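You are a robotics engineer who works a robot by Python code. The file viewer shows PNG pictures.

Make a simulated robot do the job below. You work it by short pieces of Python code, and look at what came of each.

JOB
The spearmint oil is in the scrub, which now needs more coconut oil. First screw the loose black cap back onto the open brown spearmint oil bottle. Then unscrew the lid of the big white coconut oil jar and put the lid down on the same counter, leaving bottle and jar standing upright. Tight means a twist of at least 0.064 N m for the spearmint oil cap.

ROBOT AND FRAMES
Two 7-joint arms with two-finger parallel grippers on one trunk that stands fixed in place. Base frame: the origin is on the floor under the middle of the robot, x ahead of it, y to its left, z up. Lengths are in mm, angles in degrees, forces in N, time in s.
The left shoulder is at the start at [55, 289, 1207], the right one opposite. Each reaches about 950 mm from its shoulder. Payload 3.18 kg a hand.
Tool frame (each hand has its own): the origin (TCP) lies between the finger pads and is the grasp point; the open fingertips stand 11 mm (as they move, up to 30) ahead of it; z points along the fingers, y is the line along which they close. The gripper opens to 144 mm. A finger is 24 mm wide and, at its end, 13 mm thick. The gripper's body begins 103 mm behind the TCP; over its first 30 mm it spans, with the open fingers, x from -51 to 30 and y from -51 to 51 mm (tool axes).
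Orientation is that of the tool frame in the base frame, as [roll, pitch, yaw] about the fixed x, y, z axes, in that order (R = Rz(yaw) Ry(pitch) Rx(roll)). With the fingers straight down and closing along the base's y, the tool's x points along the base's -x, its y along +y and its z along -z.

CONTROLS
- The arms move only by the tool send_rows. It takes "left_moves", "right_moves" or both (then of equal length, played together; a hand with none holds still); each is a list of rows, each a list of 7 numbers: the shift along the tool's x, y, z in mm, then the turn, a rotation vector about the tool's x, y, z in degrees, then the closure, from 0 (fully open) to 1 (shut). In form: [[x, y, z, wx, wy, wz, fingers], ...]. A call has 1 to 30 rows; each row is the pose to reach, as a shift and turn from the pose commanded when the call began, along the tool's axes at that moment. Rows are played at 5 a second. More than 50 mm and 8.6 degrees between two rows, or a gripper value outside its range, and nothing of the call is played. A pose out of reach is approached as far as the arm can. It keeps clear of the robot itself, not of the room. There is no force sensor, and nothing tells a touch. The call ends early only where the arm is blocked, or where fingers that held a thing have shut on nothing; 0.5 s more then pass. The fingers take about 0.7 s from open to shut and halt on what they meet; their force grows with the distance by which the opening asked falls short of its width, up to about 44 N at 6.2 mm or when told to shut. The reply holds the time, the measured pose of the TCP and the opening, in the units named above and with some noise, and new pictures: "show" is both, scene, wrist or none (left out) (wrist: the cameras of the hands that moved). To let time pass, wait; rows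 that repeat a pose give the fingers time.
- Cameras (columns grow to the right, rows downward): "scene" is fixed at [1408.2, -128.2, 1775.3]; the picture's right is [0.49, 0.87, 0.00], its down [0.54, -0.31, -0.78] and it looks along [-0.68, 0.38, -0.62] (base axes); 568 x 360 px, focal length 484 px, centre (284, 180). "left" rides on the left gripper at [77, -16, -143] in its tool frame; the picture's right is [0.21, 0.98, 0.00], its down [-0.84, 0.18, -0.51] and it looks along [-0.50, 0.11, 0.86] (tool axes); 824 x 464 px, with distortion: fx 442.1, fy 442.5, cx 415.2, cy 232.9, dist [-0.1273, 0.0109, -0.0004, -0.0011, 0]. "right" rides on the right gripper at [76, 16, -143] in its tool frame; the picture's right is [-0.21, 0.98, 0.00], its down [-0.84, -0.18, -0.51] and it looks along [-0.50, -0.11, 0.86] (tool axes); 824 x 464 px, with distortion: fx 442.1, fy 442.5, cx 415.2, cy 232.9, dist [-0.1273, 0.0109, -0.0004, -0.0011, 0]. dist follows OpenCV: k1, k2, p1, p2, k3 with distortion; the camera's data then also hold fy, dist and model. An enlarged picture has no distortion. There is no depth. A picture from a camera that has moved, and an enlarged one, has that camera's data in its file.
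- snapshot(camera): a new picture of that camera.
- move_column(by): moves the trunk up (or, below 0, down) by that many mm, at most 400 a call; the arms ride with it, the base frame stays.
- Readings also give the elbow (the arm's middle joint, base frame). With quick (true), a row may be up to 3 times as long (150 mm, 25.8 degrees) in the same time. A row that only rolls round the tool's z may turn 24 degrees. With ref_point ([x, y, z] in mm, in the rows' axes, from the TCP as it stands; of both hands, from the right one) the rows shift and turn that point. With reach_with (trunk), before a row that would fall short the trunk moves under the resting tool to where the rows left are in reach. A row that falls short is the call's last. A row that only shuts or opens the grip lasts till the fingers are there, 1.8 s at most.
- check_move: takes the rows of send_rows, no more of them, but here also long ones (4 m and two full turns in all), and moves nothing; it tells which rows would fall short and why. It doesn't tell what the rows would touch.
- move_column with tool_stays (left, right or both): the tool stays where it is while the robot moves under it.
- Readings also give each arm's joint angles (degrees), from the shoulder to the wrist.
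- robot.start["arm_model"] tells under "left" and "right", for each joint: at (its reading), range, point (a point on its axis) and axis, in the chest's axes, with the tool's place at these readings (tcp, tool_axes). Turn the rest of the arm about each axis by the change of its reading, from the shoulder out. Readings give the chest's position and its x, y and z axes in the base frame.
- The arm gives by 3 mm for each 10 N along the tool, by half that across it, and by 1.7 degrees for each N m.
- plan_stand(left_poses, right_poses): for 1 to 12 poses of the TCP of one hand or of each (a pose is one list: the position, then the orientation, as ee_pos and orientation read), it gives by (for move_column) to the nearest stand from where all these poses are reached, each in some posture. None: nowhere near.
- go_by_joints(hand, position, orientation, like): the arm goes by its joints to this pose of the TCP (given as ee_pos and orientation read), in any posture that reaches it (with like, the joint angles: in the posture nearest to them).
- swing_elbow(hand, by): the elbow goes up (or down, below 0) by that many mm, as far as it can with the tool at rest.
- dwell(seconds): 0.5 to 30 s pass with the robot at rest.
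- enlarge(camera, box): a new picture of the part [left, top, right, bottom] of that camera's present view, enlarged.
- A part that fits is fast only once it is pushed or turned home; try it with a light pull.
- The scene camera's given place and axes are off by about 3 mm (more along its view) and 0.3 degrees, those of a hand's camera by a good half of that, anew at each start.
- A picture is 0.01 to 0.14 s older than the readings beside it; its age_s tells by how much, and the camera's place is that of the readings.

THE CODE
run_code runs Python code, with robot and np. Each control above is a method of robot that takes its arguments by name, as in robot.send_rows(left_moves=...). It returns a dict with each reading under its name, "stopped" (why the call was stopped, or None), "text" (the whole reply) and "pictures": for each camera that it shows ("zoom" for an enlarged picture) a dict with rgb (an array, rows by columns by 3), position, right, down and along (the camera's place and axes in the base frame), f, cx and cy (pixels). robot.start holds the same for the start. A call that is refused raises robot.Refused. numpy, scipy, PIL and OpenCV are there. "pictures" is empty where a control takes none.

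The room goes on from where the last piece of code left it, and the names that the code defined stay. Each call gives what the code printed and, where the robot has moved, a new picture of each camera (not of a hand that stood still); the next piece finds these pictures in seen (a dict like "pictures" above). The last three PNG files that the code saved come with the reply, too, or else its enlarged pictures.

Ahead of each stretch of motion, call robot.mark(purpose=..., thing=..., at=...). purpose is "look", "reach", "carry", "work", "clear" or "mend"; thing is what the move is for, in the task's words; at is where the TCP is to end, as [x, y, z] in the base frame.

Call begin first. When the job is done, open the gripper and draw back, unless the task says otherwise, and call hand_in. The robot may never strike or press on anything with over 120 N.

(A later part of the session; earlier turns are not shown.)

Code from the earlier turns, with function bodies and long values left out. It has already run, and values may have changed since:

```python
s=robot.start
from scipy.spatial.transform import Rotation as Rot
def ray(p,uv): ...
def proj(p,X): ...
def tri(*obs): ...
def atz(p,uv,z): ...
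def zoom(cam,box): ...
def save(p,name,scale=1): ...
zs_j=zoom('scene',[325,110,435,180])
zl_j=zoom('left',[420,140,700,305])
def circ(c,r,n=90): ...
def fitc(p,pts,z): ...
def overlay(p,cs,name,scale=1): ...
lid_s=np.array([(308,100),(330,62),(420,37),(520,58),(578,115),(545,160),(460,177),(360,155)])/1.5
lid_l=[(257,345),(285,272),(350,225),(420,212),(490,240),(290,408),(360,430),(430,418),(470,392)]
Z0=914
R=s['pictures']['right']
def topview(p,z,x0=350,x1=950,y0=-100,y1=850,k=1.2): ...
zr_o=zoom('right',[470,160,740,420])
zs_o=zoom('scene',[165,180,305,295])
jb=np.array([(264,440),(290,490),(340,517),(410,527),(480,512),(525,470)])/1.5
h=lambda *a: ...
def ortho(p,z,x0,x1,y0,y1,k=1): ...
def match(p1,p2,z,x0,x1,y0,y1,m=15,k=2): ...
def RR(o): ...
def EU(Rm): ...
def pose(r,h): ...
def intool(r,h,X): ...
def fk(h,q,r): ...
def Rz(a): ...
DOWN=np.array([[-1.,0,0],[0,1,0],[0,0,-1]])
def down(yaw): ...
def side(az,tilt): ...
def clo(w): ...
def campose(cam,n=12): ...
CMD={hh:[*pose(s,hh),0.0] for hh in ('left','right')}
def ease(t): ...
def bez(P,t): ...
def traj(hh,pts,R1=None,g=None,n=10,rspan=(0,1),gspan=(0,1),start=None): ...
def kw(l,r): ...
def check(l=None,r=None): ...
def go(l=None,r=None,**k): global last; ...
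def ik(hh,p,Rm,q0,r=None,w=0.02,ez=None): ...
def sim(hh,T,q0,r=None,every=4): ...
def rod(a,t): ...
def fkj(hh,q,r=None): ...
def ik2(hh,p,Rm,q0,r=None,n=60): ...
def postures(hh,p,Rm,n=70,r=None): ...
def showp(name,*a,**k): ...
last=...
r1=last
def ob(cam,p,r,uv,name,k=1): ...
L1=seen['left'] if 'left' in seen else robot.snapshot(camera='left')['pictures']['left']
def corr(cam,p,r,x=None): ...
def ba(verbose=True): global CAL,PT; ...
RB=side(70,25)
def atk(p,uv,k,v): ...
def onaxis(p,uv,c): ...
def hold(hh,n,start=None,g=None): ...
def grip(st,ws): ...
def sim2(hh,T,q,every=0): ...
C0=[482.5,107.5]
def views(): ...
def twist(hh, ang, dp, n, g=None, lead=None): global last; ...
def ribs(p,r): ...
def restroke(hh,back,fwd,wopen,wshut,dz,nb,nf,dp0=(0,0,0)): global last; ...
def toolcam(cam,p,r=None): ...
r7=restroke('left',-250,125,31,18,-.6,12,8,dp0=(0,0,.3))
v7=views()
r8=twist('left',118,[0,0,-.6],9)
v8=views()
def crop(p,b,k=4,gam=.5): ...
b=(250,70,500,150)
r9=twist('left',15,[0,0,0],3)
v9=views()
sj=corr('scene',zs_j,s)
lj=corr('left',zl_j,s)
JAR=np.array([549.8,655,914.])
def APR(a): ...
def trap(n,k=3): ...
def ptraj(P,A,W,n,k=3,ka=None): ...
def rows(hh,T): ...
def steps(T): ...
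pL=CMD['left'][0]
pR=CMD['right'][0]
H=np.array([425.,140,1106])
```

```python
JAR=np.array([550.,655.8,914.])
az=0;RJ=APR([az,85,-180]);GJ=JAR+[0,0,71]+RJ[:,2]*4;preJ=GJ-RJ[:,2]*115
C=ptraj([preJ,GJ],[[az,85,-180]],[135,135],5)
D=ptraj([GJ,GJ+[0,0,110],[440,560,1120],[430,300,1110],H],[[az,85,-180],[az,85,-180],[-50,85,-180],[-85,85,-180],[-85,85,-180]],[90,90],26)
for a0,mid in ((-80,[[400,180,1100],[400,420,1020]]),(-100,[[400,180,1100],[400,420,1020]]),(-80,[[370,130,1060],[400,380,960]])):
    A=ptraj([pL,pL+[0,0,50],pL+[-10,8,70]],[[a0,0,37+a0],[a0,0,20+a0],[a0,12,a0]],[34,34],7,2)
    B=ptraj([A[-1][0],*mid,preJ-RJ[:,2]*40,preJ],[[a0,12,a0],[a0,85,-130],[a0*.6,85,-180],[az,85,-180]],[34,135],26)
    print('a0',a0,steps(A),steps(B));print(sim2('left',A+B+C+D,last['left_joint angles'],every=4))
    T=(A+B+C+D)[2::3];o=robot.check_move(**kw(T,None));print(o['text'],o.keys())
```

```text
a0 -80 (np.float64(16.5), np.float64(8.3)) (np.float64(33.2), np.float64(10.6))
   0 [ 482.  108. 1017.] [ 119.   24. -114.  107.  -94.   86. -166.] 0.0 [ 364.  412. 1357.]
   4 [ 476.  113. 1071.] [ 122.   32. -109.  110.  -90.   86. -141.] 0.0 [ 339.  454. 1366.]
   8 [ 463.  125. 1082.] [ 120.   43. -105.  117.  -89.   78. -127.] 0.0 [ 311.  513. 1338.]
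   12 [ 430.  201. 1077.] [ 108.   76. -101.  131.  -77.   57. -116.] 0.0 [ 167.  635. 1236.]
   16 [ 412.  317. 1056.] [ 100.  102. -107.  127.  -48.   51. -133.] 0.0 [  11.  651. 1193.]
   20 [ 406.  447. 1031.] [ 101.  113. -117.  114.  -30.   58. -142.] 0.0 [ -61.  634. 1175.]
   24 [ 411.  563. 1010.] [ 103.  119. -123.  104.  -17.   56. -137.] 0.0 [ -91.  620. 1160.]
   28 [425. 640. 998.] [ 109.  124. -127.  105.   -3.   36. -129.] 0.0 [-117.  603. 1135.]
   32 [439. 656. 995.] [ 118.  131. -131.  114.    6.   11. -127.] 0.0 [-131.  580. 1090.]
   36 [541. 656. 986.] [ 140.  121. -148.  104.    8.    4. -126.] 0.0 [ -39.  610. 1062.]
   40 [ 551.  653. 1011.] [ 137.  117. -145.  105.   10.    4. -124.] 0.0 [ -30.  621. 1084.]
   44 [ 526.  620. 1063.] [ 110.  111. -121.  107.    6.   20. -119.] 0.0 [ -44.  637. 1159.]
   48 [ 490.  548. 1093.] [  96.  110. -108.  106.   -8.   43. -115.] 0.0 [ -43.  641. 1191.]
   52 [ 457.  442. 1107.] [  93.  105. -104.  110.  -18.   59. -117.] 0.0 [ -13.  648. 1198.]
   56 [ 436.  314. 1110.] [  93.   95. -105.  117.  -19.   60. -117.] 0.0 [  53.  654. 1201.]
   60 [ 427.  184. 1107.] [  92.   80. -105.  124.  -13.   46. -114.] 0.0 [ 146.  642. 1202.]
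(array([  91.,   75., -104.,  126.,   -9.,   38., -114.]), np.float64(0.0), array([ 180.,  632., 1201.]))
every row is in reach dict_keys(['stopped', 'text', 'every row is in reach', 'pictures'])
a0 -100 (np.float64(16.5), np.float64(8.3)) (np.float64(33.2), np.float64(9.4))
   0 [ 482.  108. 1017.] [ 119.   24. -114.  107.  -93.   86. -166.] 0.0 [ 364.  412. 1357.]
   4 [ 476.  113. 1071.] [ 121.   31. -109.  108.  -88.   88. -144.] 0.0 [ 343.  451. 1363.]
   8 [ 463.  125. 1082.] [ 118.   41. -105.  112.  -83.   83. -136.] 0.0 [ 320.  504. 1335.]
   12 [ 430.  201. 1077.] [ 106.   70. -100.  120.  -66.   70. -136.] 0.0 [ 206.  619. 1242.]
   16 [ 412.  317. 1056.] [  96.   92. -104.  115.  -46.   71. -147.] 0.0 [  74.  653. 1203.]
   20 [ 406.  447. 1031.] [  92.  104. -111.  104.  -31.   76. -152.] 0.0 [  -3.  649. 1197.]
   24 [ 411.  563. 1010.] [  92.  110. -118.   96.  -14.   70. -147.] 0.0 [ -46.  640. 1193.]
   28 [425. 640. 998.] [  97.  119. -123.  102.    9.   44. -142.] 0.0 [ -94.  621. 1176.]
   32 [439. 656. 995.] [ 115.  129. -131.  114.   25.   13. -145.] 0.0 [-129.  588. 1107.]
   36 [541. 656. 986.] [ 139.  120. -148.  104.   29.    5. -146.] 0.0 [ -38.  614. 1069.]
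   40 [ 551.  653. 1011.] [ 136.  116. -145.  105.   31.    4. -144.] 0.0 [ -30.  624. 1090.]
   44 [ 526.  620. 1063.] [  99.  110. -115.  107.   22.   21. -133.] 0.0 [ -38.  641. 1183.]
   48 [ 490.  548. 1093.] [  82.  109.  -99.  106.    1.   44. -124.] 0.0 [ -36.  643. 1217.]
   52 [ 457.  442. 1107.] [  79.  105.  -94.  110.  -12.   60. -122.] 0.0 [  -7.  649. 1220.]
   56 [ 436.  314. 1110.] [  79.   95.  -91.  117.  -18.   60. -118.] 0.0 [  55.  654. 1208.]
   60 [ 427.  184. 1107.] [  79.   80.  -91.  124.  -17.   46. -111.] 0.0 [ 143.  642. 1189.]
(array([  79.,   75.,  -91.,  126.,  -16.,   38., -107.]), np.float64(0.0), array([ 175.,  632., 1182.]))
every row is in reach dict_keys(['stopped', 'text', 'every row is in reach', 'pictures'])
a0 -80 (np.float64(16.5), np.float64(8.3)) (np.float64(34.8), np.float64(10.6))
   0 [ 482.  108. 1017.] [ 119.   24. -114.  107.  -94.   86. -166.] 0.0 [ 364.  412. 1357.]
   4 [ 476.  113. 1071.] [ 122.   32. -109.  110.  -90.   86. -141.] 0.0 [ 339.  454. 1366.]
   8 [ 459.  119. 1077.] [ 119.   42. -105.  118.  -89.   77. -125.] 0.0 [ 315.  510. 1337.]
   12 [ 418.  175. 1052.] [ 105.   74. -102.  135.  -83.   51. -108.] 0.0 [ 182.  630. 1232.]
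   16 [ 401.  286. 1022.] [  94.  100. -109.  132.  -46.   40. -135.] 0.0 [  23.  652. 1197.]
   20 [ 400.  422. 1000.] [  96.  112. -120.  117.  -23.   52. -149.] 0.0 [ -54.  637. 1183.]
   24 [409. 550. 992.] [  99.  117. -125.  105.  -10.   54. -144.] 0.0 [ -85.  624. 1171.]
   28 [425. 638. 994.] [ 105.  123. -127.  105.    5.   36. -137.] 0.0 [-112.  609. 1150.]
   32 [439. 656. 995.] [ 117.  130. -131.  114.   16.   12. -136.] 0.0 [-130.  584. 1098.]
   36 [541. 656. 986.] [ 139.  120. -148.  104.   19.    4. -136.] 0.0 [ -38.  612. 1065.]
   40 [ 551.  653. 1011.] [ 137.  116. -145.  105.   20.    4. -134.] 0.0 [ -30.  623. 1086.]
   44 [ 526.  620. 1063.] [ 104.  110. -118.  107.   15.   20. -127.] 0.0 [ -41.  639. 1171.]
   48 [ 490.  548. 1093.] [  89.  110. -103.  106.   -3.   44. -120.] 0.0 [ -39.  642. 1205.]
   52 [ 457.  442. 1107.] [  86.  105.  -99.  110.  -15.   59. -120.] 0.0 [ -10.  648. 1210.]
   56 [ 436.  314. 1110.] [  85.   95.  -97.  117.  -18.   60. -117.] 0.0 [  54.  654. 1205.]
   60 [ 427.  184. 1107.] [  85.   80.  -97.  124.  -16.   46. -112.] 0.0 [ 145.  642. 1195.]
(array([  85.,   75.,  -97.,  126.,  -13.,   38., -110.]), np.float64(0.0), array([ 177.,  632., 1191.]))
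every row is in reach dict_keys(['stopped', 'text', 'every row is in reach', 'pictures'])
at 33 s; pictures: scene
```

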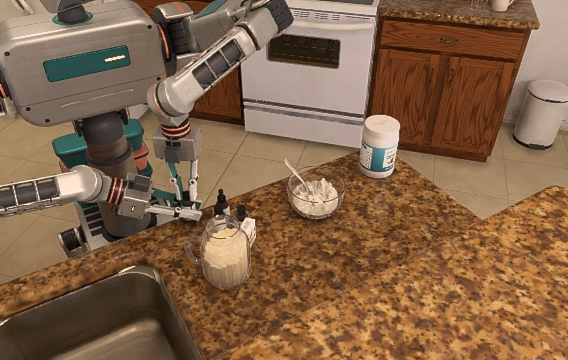

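```python
az=-25;RJ=APR([az,85,-180]);GJ=JAR+[0,0,71]+RJ[:,2]*4;preJ=GJ-RJ[:,2]*100
def handpts(hh,p,Rm,g):
    w=72*(1-g);kz=-96.8+np.sqrt(63.3**2-(w+14.5-42.5)**2);P=[]
    for sx in(-1,1):
        for sy in(-1,1):
            P+=[(12*sx,sy*w,kz+63),(12*sx,sy*(w+13),kz+63),(12*sx,sy*w,kz+30),(14*sx,sy*(w+25),kz),(14*sx,sy*w,kz),(30*sx,51*sy,-103),(30*sx,51*sy,-165),(-51,16*sy,-125+22*sx),(85+25*sx,(-18 if hh=='left' else 18)+25*sy,-140+10*sx),(45*sx,45*sy,-250)]
    return np.array(P)@Rm.T+p
OBST={'jar':(550,656,51,1069),'spoon':(505,377,10,1022),'bowl':(606,411,75,995),'lav':(533,180,17,1016),'lemon':(569,156,17,998),'mint':(482.5,107.5,17,998),'mug':(699,116,50,1060),'handle':(655,48,12,1030)}
def clear(hh,T,skip=()):
    P=np.vstack([handpts(hh,*t) for t in T]);o={}
    for k,(x,y,r,z) in OBST.items():
        if k in skip:continue
        o[k]=int(np.hypot(np.maximum(0,np.hypot(P[:,0]-x,P[:,1]-y)-r),np.maximum(0,P[:,2]-z)).min())
    o['counter']=int(np.hypot(np.maximum(0,455-P[:,0]),np.maximum(0,P[:,2]-914)).min());return o
def mutual(TL,TR): return int(min(np.linalg.norm(handpts('left',*a)[:,None]-handpts('right',*b)[None],axis=2).min() for a,b in zip(TL,TR)))
a0=-80
AL=hold('left',2,g=clo(34))+ptraj([pL,pL+[0,0,50],pL+[-10,8,75]],[[a0,0,37+a0],[a0,0,15+a0],[a0,12,a0-5]],[34,34],8,2)
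pR1=pR-RB[:,2]*75
AR=hold('right',3)+grip(CMD['right'],[34,46])+ptraj([pR,pR1],[[70,65,0]],[56,60],5,2)
BL=ptraj([AL[-1][0],[400,180,1110],[370,450,1040],preJ-RJ[:,2]*90,preJ],[[a0,12,a0-5],[a0,75,-130],[-60,85,-180],[az,85,-180]],[34,34,135],26)
BR=ptraj([pR1,pR1+[-40,-70,70],[410,0,1200],[420,100,1250]],[[70,65,0],[70,25,70],[70,0,165]],[60,125],26)
C=ptraj([preJ,GJ],[[az,85,-180]],[135,125],5)
D=ptraj([GJ,GJ+[0,0,110],[440,560,1120],[430,300,1110],H],[[az,85,-180],[az,85,-180],[-55,85,-180],[-85,85,-180],[-85,85,-180]],[101,101],22)
DR=ptraj([BR[-1][0],[425,140,1250]],[[70,0,165],[70,0,355]],[125,125],27)
print([steps(x) for x in (AL,AR,BL,BR,D,DR)])
print(sim2('left',AL+BL+C+D,last['left_joint angles'],every=5));print(sim2('right',AR+BR+DR,last['right_joint angles'],every=4))
print(clear('left',BL),clear('left',C),clear('right',AR[5:]),clear('right',BR),mutual(AL[4:]+BL+C+D,AR[4:]+BR+DR),sep='\n')
print(robot.check_move(**kw((AL+BL+C+D)[2::3],(AR+BR+DR)[2::3]))['text'])
```

```text
[(np.float64(14.6), np.float64(7.5)), (np.float64(25.0), np.float64(0.0)), (np.float64(37.5), np.float64(9.5)), (np.float64(14.3), np.float64(8.4)), (np.float64(40.4), np.float64(4.7)), (np.float64(1.7), np.float64(7.9))]
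   0 [ 482.  108. 1010.] [ 118.   24. -114.  107.  -94.   86. -168.] 0.0 [ 366.  411. 1354.]
   5 [ 479.  110. 1054.] [ 121.   27. -111.  108.  -91.   88. -149.] 0.0 [ 351.  429. 1368.]
   10 [ 469.  119. 1086.] [ 121.   38. -106.  114.  -89.   83. -126.] 0.0 [ 323.  487. 1355.]
   15 [ 425.  207. 1087.] [ 112.   75. -101.  130.  -78.   63. -114.] 0.0 [ 172.  633. 1246.]
   20 [ 397.  374. 1061.] [ 104.  106. -108.  120.  -51.   67. -136.] 0.0 [ -13.  647. 1183.]
   25 [ 395.  554. 1028.] [ 104.  110. -118.   92.  -36.   85. -146.] 0.0 [ -38.  640. 1173.]
   30 [ 423.  679. 1002.] [ 107.  105. -131.   71.  -18.   86. -143.] 0.0 [  -6.  647. 1170.]
   35 [463. 696. 993.] [ 109.  108. -132.   80.   -3.   62. -135.] 0.0 [ -23.  643. 1161.]
   40 [554. 654. 985.] [ 118.   94. -149.   79.   17.   54. -145.] 0.0 [  58.  653. 1181.]
   45 [ 536.  634. 1050.] [ 114.  102. -129.   85.   -7.   53. -123.] 0.0 [  16.  650. 1171.]
   50 [ 482.  529. 1097.] [ 110.  105. -118.   96.  -24.   67. -116.] 0.0 [  -2.  648. 1174.]
   55 [ 441.  352. 1110.] [ 109.   97. -119.  112.  -24.   66. -116.] 0.0 [  40.  653. 1188.]
   60 [ 426.  166. 1107.] [ 106.   77. -120.  125.   -6.   43. -120.] 0.0 [ 165.  636. 1221.]
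(array([ 104.,   73., -119.,  126.,   -1.,   38., -121.]), np.float64(0.0), array([ 186.,  629., 1223.]))
   0 [482. 108. 947.] [  74.   29.  -97.  116. -162.   30. -139.] 0.0 [ 371. -438. 1104.]
   4 [482. 108. 947.] [  74.   29.  -97.  116. -162.   30. -139.] 0.0 [ 371. -438. 1104.]
   8 [462.  51. 975.] [  77.   39.  -98.  126. -159.   29. -140.] 0.0 [ 346. -495. 1132.]
   12 [452.  31. 993.] [  84.   41.  -99.  130. -148.   34. -137.] 0.0 [ 345. -505. 1168.]
   16 [ 435.   10. 1040.] [  96.   40.  -95.  132. -124.   51. -126.] 0.0 [ 352. -498. 1233.]
   20 [ 424.    5. 1094.] [ 105.   34.  -88.  127. -109.   70. -110.] 0.0 [ 363. -466. 1288.]
   24 [ 418.   15. 1149.] [114.  25. -85. 115. -99.  86. -91.] 0.0 [ 370. -413. 1344.]
   28 [ 416.   41. 1199.] [122.  14. -86. 100. -94. 100. -71.] 0.0 [ 363. -343. 1395.]
   32 [ 418.   81. 1239.] [129.  -0. -90.  79. -91. 114. -53.] 0.0 [ 341. -257. 1433.]
   36 [ 420.  100. 1250.] [132.  -6. -93.  70. -90. 120. -46.] 0.0 [ 328. -218. 1441.]
   40 [ 421.  106. 1250.] [132.  -7. -93.  69. -90. 120. -20.] 0.0 [ 327. -212. 1440.]
   44 [ 422.  112. 1250.] [132.  -8. -93.  67. -90. 120.  11.] 0.0 [ 325. -205. 1439.]
   48 [ 422.  119. 1250.] [132. -10. -93.  66. -91. 120.  42.] 0.0 [ 324. -197. 1437.]
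   52 [ 423.  126. 1250.] [132. -11. -93.  64. -91. 121.  73.] 0.0 [ 322. -190. 1436.]
   56 [ 424.  132. 1250.] [132. -12. -93.  62. -91. 121. 104.] 0.0 [ 321. -182. 1435.]
   60 [ 425.  139. 1250.] [132. -13. -94.  60. -91. 122. 133.] 0.0 [ 319. -174. 1433.]
(array([132., -14., -94.,  60., -91., 122., 138.]), np.float64(0.0), array([ 319., -173., 1433.]))
{'jar': 28, 'spoon': 69, 'bowl': 110, 'lav': 60, 'lemon': 91, 'mint': 56, 'mug': 166, 'handle': 165, 'counter': 66}
{'jar': 11, 'spoon': 193, 'bowl': 103, 'lav': 380, 'lemon': 405, 'mint': 456, 'mug': 437, 'handle': 529, 'counter': 28}
{'jar': 469, 'spoon': 228, 'bowl': 228, 'lav': 44, 'lemon': 39, 'mint': 11, 'mug': 119, 'handle': 121, 'counter': 13}
{'jar': 511, 'spoon': 290, 'bowl': 292, 'lav': 107, 'lemon': 99, 'mint': 32, 'mug': 148, 'handle': 132, 'counter': 42}
40
right hand would fall short: row 19, 20, 21 (row 19: the arm would meet the robot's body; short by 4.0 mm and 46.0 degrees; no clear posture reaches the last pose from here; with reach_with the robot looks for a place from which the rows are in reach)
at 33 s; pictures: scene
```

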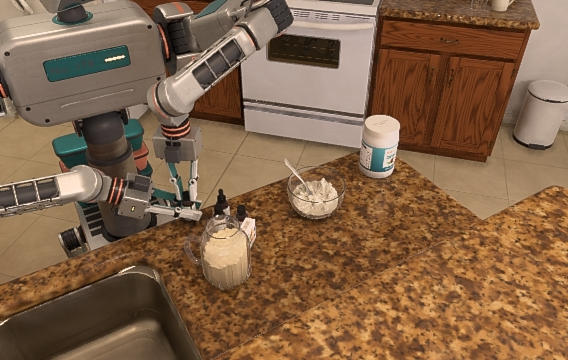

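```python
robot.mark(purpose='clear',thing='spearmint oil bottle',at=[472,116,1085])
r10=go(AL,AR)
a=zoom('scene',[142,165,236,225]);save(a,'a.png',1.5);print(onaxis(corr('scene',a,r10),np.array((404,251.5))/1.5,C0))
```

```text
t: 35.3
left_ee_pos: [472.9, 116.1, 1085.6]
left_orientation: [-167.9, 1.1, -175.1]
left_opening: 33.6
left_joint angles: [122.8, 35.4, -107.5, 112.1, -88.0, 83.7, -128.5]
left_elbow: [324.5, 473.7, 1363.1]
right_ee_pos: [459.2, 45.4, 978.6]
right_orientation: [-179.9, 64.9, -109.9]
right_opening: 58.3
right_joint angles: [78.2, 40.3, -98.0, 127.2, -157.9, 29.8, -140.0]
right_elbow: [343.8, -499.1, 1134.9]
left joints allow a turn about the tool's z of: [40.0, -300.0]
right joints allow a turn about the tool's z of: [360.0, -40.0]
trunk travel left (down, up): [-287.0, 83.0]
chest position: [35.0, -0.6, 1206.3]
chest axes: [[0.9998, 0.0, -0.0223], [0.0, 1.0, 0.0], [0.0223, 0.0, 0.9998]]
left err [1.  0.1 0.2] [-0.14 -0.07 -0.21]
right err [ 0.21  1.77 -0.1 ] [-0.11 -0.01  0.01]
(np.float64(0.0), np.float64(997.3))
at 35 s; pictures: scene, right, left, a.png
```

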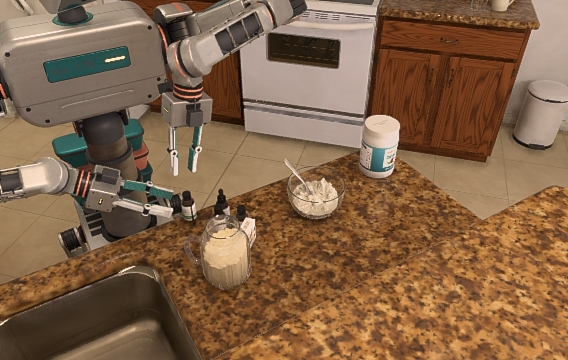

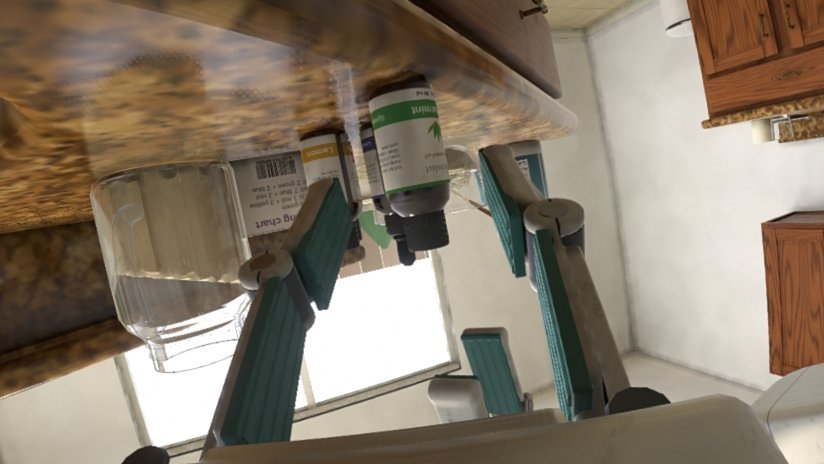

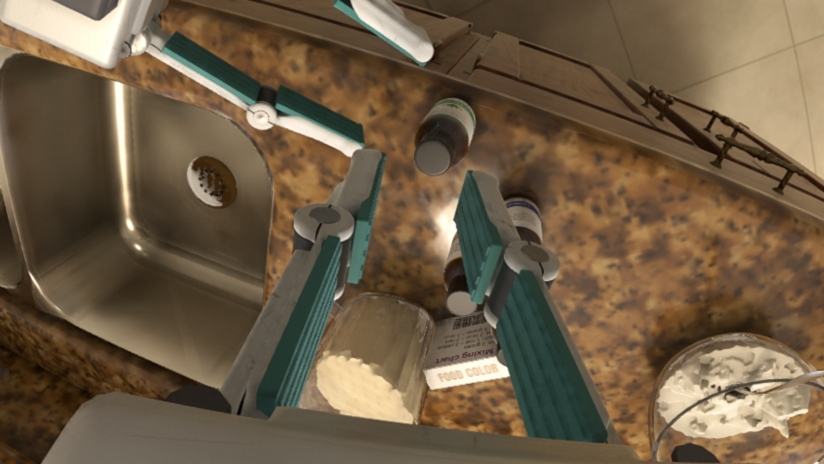

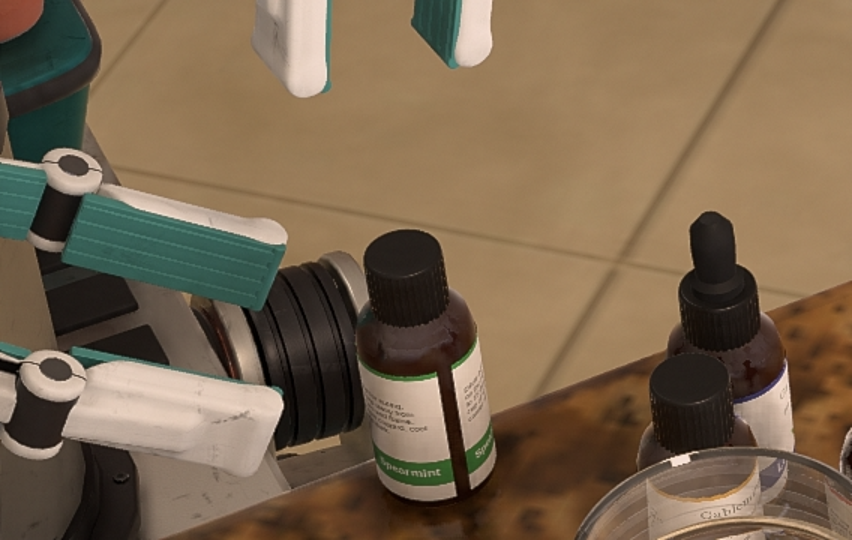

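```python
az=-16;RJ=APR([az,85,-180]);GJ=JAR+[0,0,73]+RJ[:,2]*4;preJ=GJ-RJ[:,2]*100
BL=ptraj([AL[-1][0],[400,200,1110],[365,450,1040],preJ-RJ[:,2]*80,preJ],[[a0,12,a0-5],[a0,66,-125],[-58,85,-175],[az,85,-180]],[34,34,135],28)
BR=ptraj([pR1,pR1+[-40,-70,70],[410,0,1200],[420,90,1250]],[[70,65,0],[70,25,78],[70,0,178]],[60,125],28)
print(steps(BL),steps(BR),clear('left',BL),clear('right',BR),mutual(BL,BR),sim2('left',BL,last['left_joint angles']))
o=robot.check_move(**kw(BL,BR));print(o['text'])
if 'every row' in o['text'] and max(steps(BL)[1],steps(BR)[1])<8.6 and min(clear('left',BL).values())>20:
    robot.mark(purpose='reach',thing='coconut oil jar',at=GJ.round().tolist())
    r11=go(BL,BR)
    lc=corr('left',robot.snapshot(camera='left')['pictures']['left'],r11)
    overlay(lc,[((*JAR[:2],z),r) for z,r in ((1068,47),(1049,47),(1021,50.4),(938,50.4))],'a.png',1.5)
```

```text
(np.float64(32.5), np.float64(7.9)) (np.float64(12.9), np.float64(8.1)) {'jar': 30, 'spoon': 71, 'bowl': 112, 'lav': 60, 'lemon': 91, 'mint': 56, 'mug': 165, 'handle': 165, 'counter': 67} {'jar': 522, 'spoon': 290, 'bowl': 291, 'lav': 107, 'lemon': 99, 'mint': 32, 'mug': 148, 'handle': 132, 'counter': 42} 83 (array([ 121.,  120., -131.,   93.,  -15.,   42., -118.]), np.float64(0.0), array([ -77.,  614., 1108.]))
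every row is in reach
t: 41.6
left_ee_pos: [457.7, 682.7, 995.6]
left_orientation: [179.8, -84.8, -16.1]
left_opening: 135.5
left_joint angles: [120.7, 120.2, -131.6, 93.4, -15.6, 42.2, -118.1]
left_elbow: [-77.1, 612.7, 1110.8]
right_ee_pos: [420.8, 89.9, 1249.7]
right_orientation: [-179.8, 0.0, 71.8]
right_opening: 126.0
right_joint angles: [130.3, -4.4, -90.4, 72.1, -93.3, 121.3, -34.3]
right_elbow: [335.8, -230.8, 1433.7]
left joints allow a turn about the tool's z of: [80.0, -340.0]
right joints allow a turn about the tool's z of: [210.0, -130.0]
trunk travel left (down, up): [-287.0, 83.0]
chest position: [35.0, -0.9, 1206.8]
chest axes: [[0.9998, 0.0, -0.0215], [0.0, 1.0, 0.0], [0.0215, 0.0, 0.9998]]
left err [-0.37  0.54  0.23] [ 0.04  0.2  -0.3 ]
right err [ 0.8 -0.1 -0.3] [ 0.06  0.19 -0.2 ]
at 42 s; pictures: scene, right, left, a.png
```

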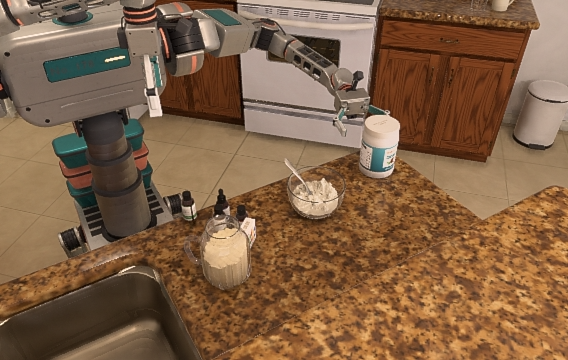

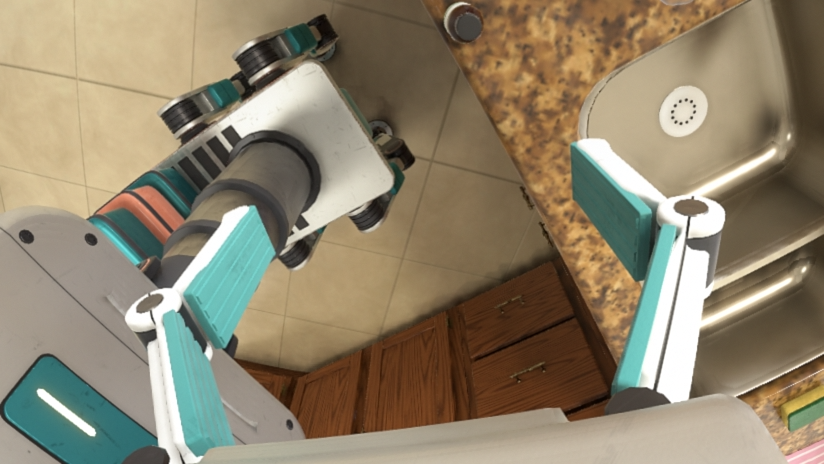

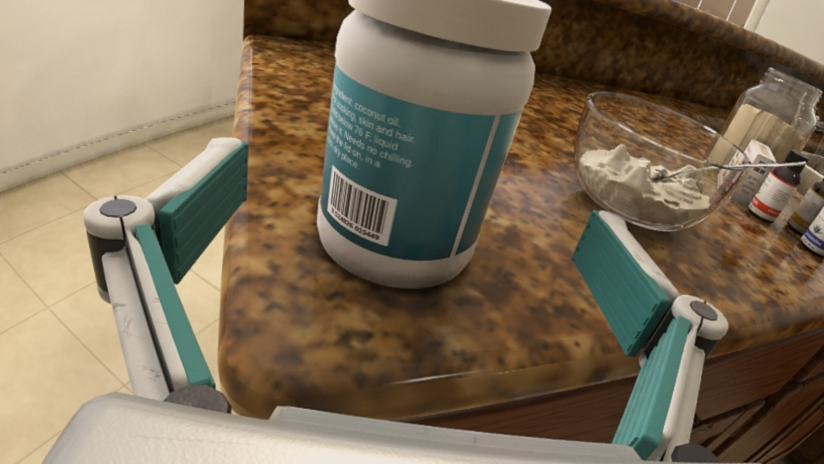

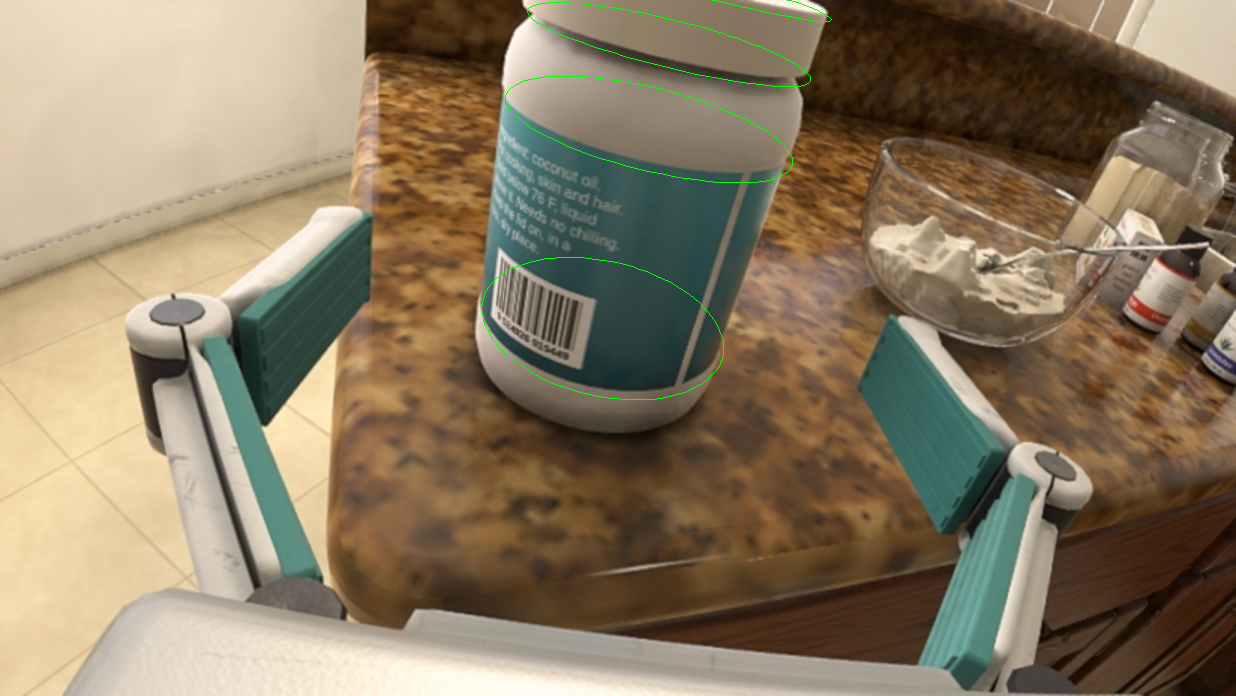

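```python
GJ=GJ-RJ[:,1]*0.5
C=ptraj([preJ,GJ],[[az,85,-180]],[135,135,122],6,2);C+=grip(C[-1],[110,102,92,88])
r12=go(C)
H=np.array([425.,140,1106])
D=ptraj([GJ,GJ+[0,0,120],[430,580,1125],[425,300,1112],H],[[az,85,-180],[az,85,-180],[-55,85,-180],[-85,85,-180],[-85,85,-180]],[88,88],27,4)
DR=ptraj([BR[-1][0],[424,144,1250]],[[70,0,178],[70,0,378]],[125,125],27)
print(steps(D),steps(DR),sim2('left',D,last['left_joint angles']),sim2('right',DR,last['right_joint angles']),mutual(D,DR))
for t in D[::3]:print(t[0].round())
check(D,DR)
```

```text
t: 44.5
left_ee_pos: [553.2, 653.8, 986.1]
left_orientation: [179.8, -85.1, -15.7]
left_opening: 97.7
left_joint angles: [123.3, 102.1, -146.5, 88.8, 20.7, 35.9, -142.1]
left_elbow: [21.6, 648.6, 1152.8]
right_ee_pos: [420.8, 90.0, 1249.5]
right_orientation: [-179.9, 0.0, 71.8]
right_opening: 126.0
right_joint angles: [130.3, -4.4, -90.4, 72.1, -93.3, 121.3, -34.3]
right_elbow: [335.8, -230.8, 1433.7]
left joints allow a turn about the tool's z of: [30.0, -330.0]
trunk travel left (down, up): [-287.0, 83.0]
chest position: [35.1, -0.9, 1206.5]
chest axes: [[0.9998, 0.0, -0.0218], [0.0, 1.0, 0.0], [0.0218, 0.0, 0.9998]]
left err [-0.77 -1.38 -0.55] [-0.04 -0.09  0.1 ]
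right err [ 0.8  0.  -0.5] [ 0.03  0.1  -0.2 ]
(np.float64(34.3), np.float64(4.5)) (np.float64(2.3), np.float64(8.3)) (array([  95.,   75., -109.,  127.,   -8.,   38., -115.]), np.float64(0.0), array([ 180.,  631., 1205.])) (array([ 128.,  -14.,  -88.,   59., -100.,  127.,  160.]), np.float64(0.0), array([ 329., -168., 1415.])) 68
[554. 655. 991.]
[ 549.  651. 1024.]
[ 528.  630. 1065.]
[ 500.  585. 1091.]
[ 471.  519. 1106.]
[ 449.  433. 1112.]
[ 433.  335. 1112.]
[ 426.  233. 1109.]
[ 425.  157. 1107.]
right hand would fall short: row 24, 25, 26, 27 (row 24: the arm would meet the robot's body; short by 3.0 mm and 10.0 degrees; the last pose is in reach with the trunk moved by 50.0 mm; with reach_with the robot looks for a place from which the rows are in reach)
at 45 s; pictures: scene, left
```

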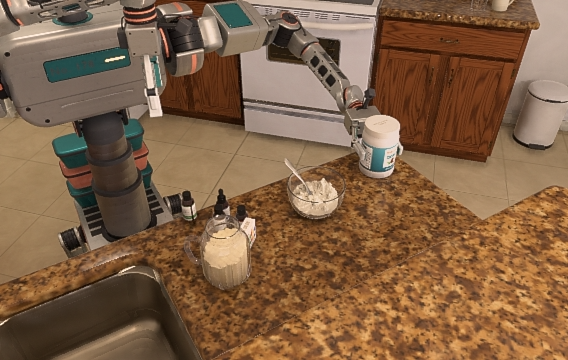

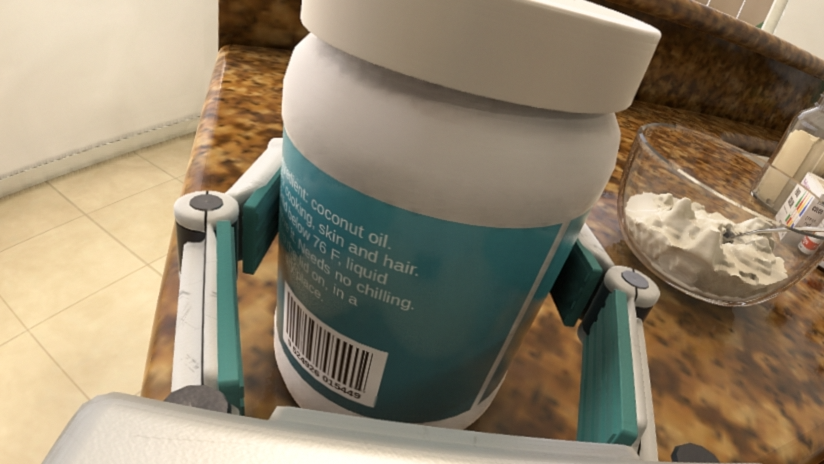

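```python
L12=seen['left']
for x,y in ((425,140),(410,110),(390,130),(420,80)):
    for z in (1235,1215,1195):
        T=ptraj([BR[-1][0],[x,y,z],[x,y,z]],[[70,0,178],[70,0,378]],[125,125],10,1)
        T+=[[np.array([x,y,z-45.]),APR([70,0,a]),.3] for a in np.linspace(378,50,12)]
        print(x,y,z,robot.check_move(**kw(None,T))['text'][:130],sim2('right',T[:11],last['right_joint angles'])[0])
```

```text
425 140 1235 every row is in reach [ 121.  -12.  -87.   69. -102.  120.  170.]
425 140 1215 every row is in reach [ 119.  -11.  -87.   71. -103.  118.  172.]
425 140 1195 every row is in reach [ 117.  -11.  -87.   73. -105.  117.  175.]
410 110 1235 every row is in reach [ 121.   -6.  -85.   78. -102.  120.  174.]
410 110 1215 every row is in reach [ 119.   -6.  -85.   80. -103.  118.  177.]
410 110 1195 every row is in reach [ 116.   -5.  -86.   82. -105.  117.  179.]
390 130 1235 every row is in reach [ 122.   -9.  -85.   77. -101.  119.  177.]
390 130 1215 every row is in reach [ 119.   -9.  -85.   80. -102.  117.  179.]
390 130 1195 every row is in reach [ 117.   -9.  -85.   82. -104.  116.  182.]
420 80 1235 every row is in reach [ 120.   -1.  -86.   82. -102.  120.  173.]
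420 80 1215 every row is in reach [ 118.   -1.  -86.   84. -104.  118.  176.]
420 80 1195 every row is in reach [ 116.   -1.  -86.   86. -105.  117.  178.]
at 45 s; pictures: scene
```

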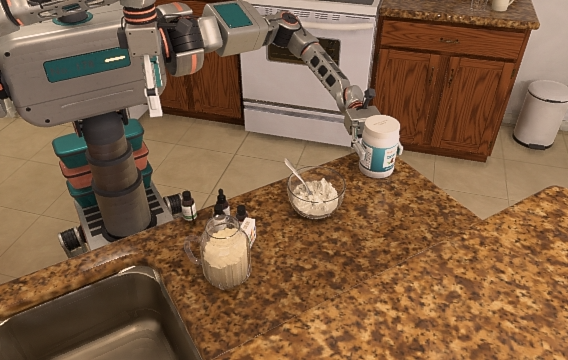

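```python
H=np.array([425.,138,1090])
DP=[GJ,GJ+[0,0,130],[400,580,1135],[405,300,1115],H];DA=[[az,85,-180],[az,85,-180],[-58,85,-180],[-85,85,-180],[-85,85,-180]]
D=ptraj(DP,DA,[88,88],27,4)
DR=ptraj([BR[-1][0],[424,142,1228]],[[70,0,178],[70,0,370]],[125,125],27)
print(steps(D),steps(DR),mutual(D,DR),sim2('right',DR,last['right_joint angles']))
def jarclear(T):
    P=np.array([t[0] for t in T]);return {k:int(np.hypot(np.maximum(0,np.hypot(P[:,0]-x,P[:,1]-y)-r-51),np.maximum(0,P[:,2]-75-z)).min()) for k,(x,y,r,z) in OBST.items() if k!='jar'}
print(jarclear(D),clear('left',D,('jar',)))
o=robot.check_move(**kw(D,DR));print(o['text'])
if 'every row' in o['text'] and min(jarclear(D).values())>=15:
    robot.mark(purpose='carry',thing='coconut oil jar',at=H.tolist())
    r13=go(D,DR);L13=robot.snapshot(camera='left')['pictures']['left'];R13=robot.snapshot(camera='right')['pictures']['right']
    z13=zoom('scene',[85,70,255,178]);save(z13,'a.png',2);save(R13,'b.png',1.5)
```

```text
(np.float64(34.5), np.float64(4.5)) (np.float64(2.4), np.float64(8.0)) 79 (array([ 126.,  -13.,  -87.,   63., -101.,  124.,  156.]), np.float64(0.0), array([ 340., -176., 1404.]))
{'spoon': 28, 'bowl': 67, 'lav': 44, 'lemon': 78, 'mint': 17, 'mug': 173, 'handle': 183} {'spoon': 66, 'bowl': 110, 'lav': 68, 'lemon': 104, 'mint': 77, 'mug': 165, 'handle': 178, 'counter': 35}
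every row is in reach
t: 50.5
left_ee_pos: [424.5, 138.6, 1090.1]
left_orientation: [-178.8, -85.1, -86.1]
left_opening: 97.7
left_joint angles: [89.5, 74.0, -105.5, 126.0, -7.9, 37.4, -117.3]
left_elbow: [180.7, 628.8, 1194.5]
right_ee_pos: [424.7, 142.3, 1227.0]
right_orientation: [179.9, -0.1, -120.0]
right_opening: 126.0
right_joint angles: [122.2, -13.4, -82.4, 63.0, -109.0, 129.3, 155.2]
right_elbow: [348.5, -173.1, 1387.4]
left joints allow a turn about the tool's z of: [100.0, -310.0]
right joints allow a turn about the tool's z of: [10.0, -10.0]
trunk travel left (down, up): [-287.0, 83.0]
chest position: [35.0, -0.5, 1207.4]
chest axes: [[0.9998, 0.0, -0.0212], [0.0, 1.0, 0.0], [0.0212, 0.0, 0.9998]]
left err [-0.5  0.6  0.1] [-0.09 -0.11  0.1 ]
right err [ 0.7  0.3 -1. ] [-0.04  0.14 -0.  ]
at 51 s; pictures: scene, right, left, a.png, b.png
```

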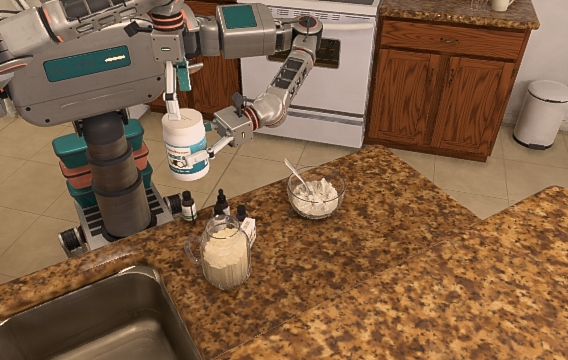

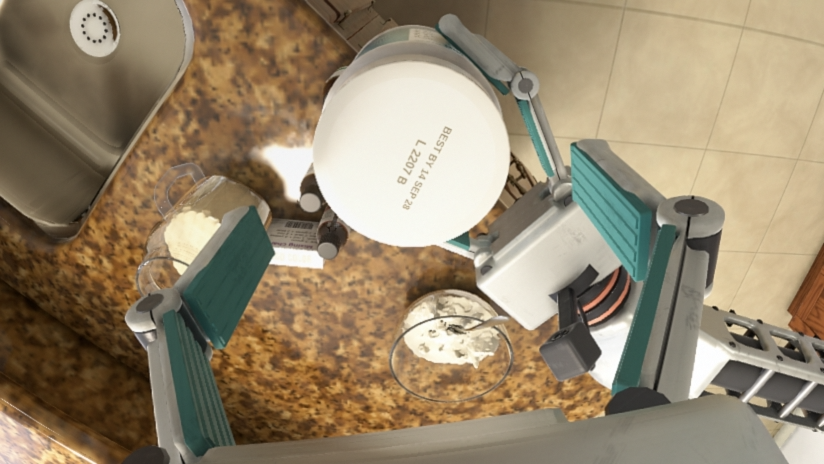

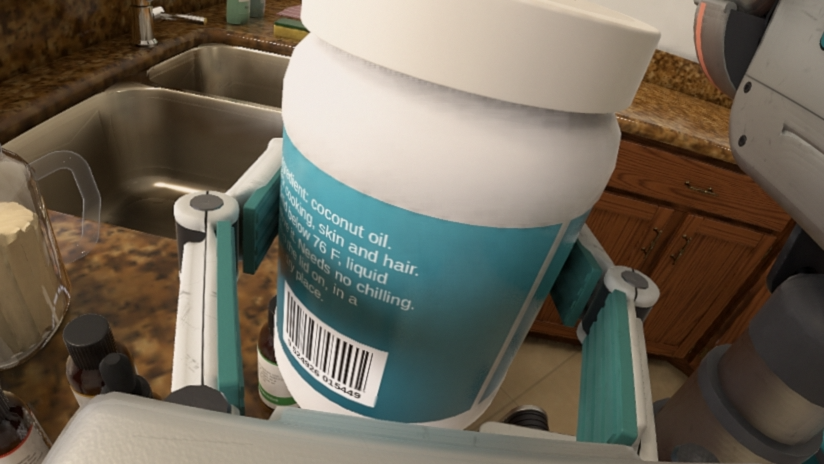

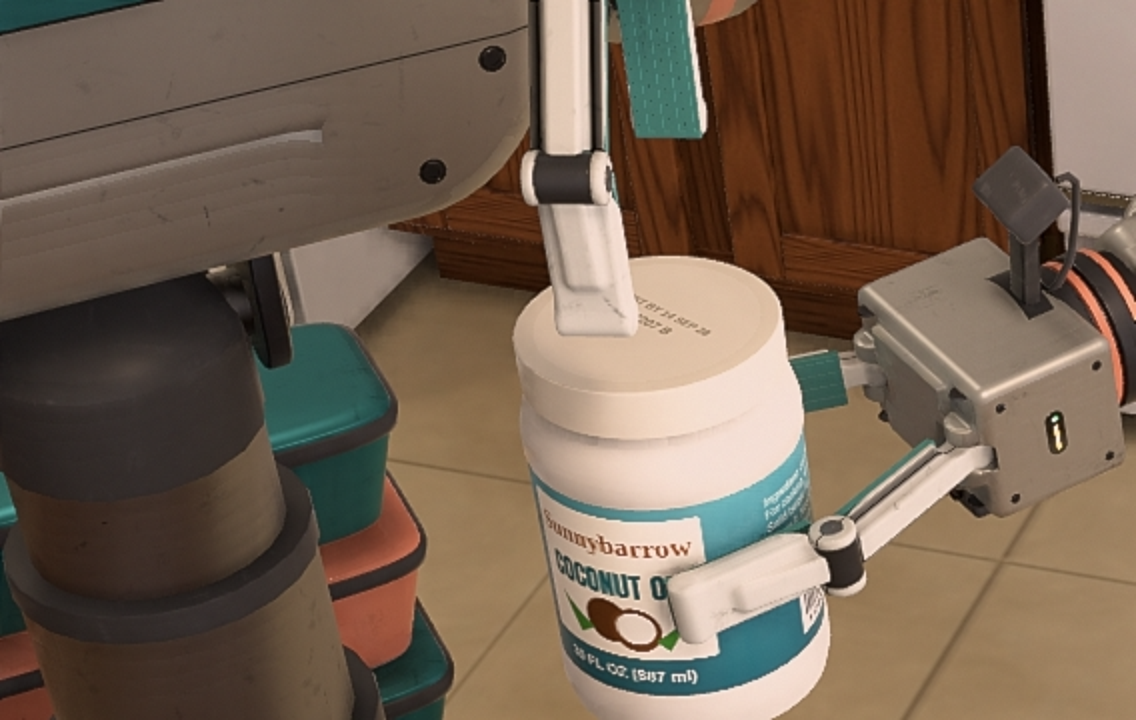

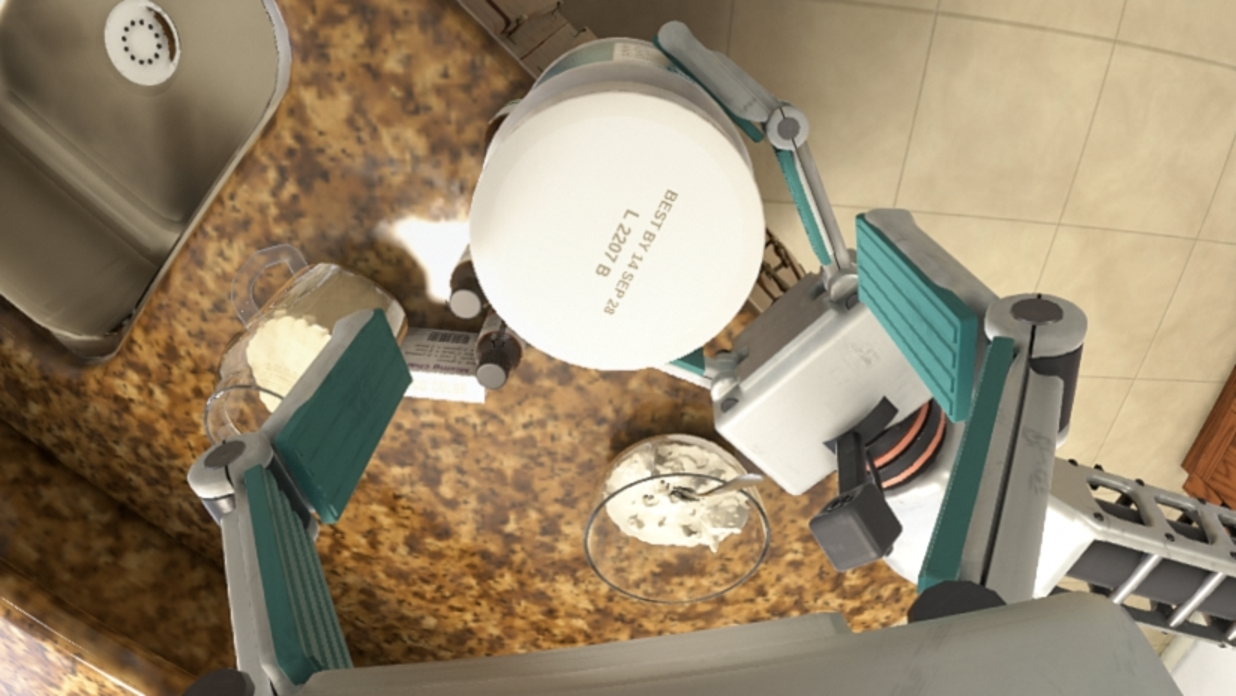

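```python
lp=np.array([(470,232),(490,160),(550,106),(620,91),(700,113),(752,175),(764,235),(740,305),(690,350),(615,370),(540,350),(488,298)])/1.5
sp=np.array([(514,340),(545,293),(665,256),(740,268),(783,312),(750,356),(690,384),(620,392),(555,380)])/2
for z in (1169,1171,1173): print(z,fitc(corr('right',R13,r13),lp,z),fitc(corr('scene',z13,r13),sp,z),fitc(toolcam('right',R13),lp,1227.3-z))
T=ptraj([CMD['right'][0],[424,141,1179]],[[70,0,370],[70,0,375]],[125,112],5,2)
T+=[[np.array([424,141,1180.]),APR([70,0,a]),.3] for a in np.linspace(375,50,22)]
print(sim2('right',T[:5],last['right_joint angles']));check(None,T)
```

```text
1169 (array([425.15, 142.64,  47.47]), np.float64(0.6336470120619353)) (array([419.06, 142.76,  46.6 ]), np.float64(1.0172534764346608)) (array([ 0.75, -1.45, 47.44]), np.float64(0.6762207540581926))
1171 (array([424.61, 142.08,  47.  ]), np.float64(0.6273297374786893)) (array([422.34, 141.86,  46.45]), np.float64(1.0138803464437558)) (array([ 1.51, -1.26, 46.96]), np.float64(0.6694587107670813))
1173 (array([424.07, 141.52,  46.52]), np.float64(0.6210124630905014)) (array([425.61, 140.96,  46.29]), np.float64(1.0105072170248803)) (array([ 2.28, -1.07, 46.49]), np.float64(0.662696646052801))
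(array([ 116.,  -12.,  -82.,   70., -112.,  125.,  167.]), np.float64(0.0), array([ 371., -184., 1358.]))
every row is in reach
at 51 s; pictures: scene
```

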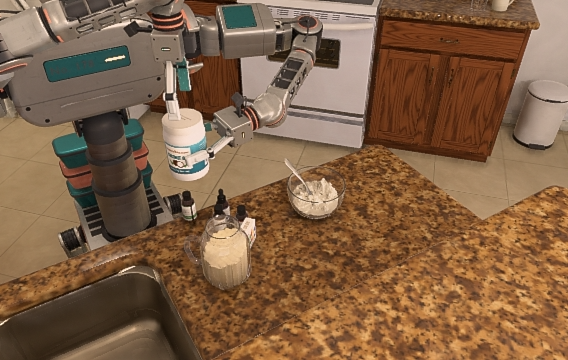

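```python
GL=np.array([423.9,140.7,1184.])
T=ptraj([CMD['right'][0],GL],[[70,0,370],[70,0,374]],[125,112],5,2);T+=grip(T[-1],[102,95,84,82])
robot.mark(purpose='reach',thing='lid of the coconut oil jar',at=GL.tolist())
r14=go(None,T);L14=robot.snapshot(camera='left')['pictures']['left'];R14=robot.snapshot(camera='right')['pictures']['right']
if 88<r14['right_opening']<96:
    robot.mark(purpose='work',thing='lid of the coconut oil jar',at=[424,141,1188])
    r15=twist('right',-60,[0,0,.7],8)
    L15=robot.snapshot(camera='left')['pictures']['left'];R15=robot.snapshot(camera='right')['pictures']['right']
    save(np.vstack([np.hstack([L14['rgb'],R14['rgb']]),np.hstack([L15['rgb'],R15['rgb']])]),'a.png');save(zoom('scene',[120,85,255,171]),'b.png',2)
```

```text
t: 53.3
left_ee_pos: [424.5, 138.4, 1090.0]
left_orientation: [-178.4, -85.1, -86.6]
left_opening: 97.7
left_joint angles: [89.5, 73.9, -105.4, 126.0, -7.9, 37.4, -117.3]
left_elbow: [182.1, 631.2, 1193.4]
right_ee_pos: [424.9, 141.2, 1183.6]
right_orientation: [179.9, -0.2, -123.9]
right_opening: 95.1
right_joint angles: [116.8, -12.0, -82.3, 69.1, -110.9, 125.3, 164.9]
right_elbow: [366.2, -185.3, 1360.9]
right joints allow a turn about the tool's z of: [10.0, -160.0]
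trunk travel left (down, up): [-287.0, 83.0]
chest position: [35.0, -0.4, 1207.4]
chest axes: [[0.9998, 0.0, -0.0212], [0.0, 1.0, -0.0001], [0.0212, 0.0001, 0.9998]]
left err [-0.5  0.4  0. ] [-0.09 -0.15 -0.01]
right err [ 1.   0.5 -0.4] [-0.11  0.19  0.1 ]
t: 55.4
left_ee_pos: [425.8, 139.0, 1089.4]
left_orientation: [-178.5, -85.2, -88.0]
left_opening: 97.7
left_joint angles: [89.6, 73.2, -105.4, 124.7, -8.9, 39.7, -117.5]
left_elbow: [187.6, 624.9, 1193.8]
right_ee_pos: [425.0, 141.1, 1183.7]
right_orientation: [-180.0, -0.1, -64.4]
right_opening: 95.1
right_joint angles: [119.9, -11.7, -86.2, 69.4, -104.2, 120.7, 106.9]
right_elbow: [360.2, -182.8, 1378.9]
right joints allow a turn about the tool's z of: [70.0, -90.0]
trunk travel left (down, up): [-287.0, 83.0]
chest position: [35.0, -0.5, 1207.4]
chest axes: [[0.9998, 0.0, -0.0213], [0.0, 1.0, 0.0], [0.0213, 0.0, 0.9998]]
left err [ 0.8  1.  -0.6] [-0.19 -0.14 -1.51]
right err [ 1.1  0.4 -1. ] [-0.09 -0.04 -0.4 ]
at 55 s; pictures: scene, right, a.png, b.png
```

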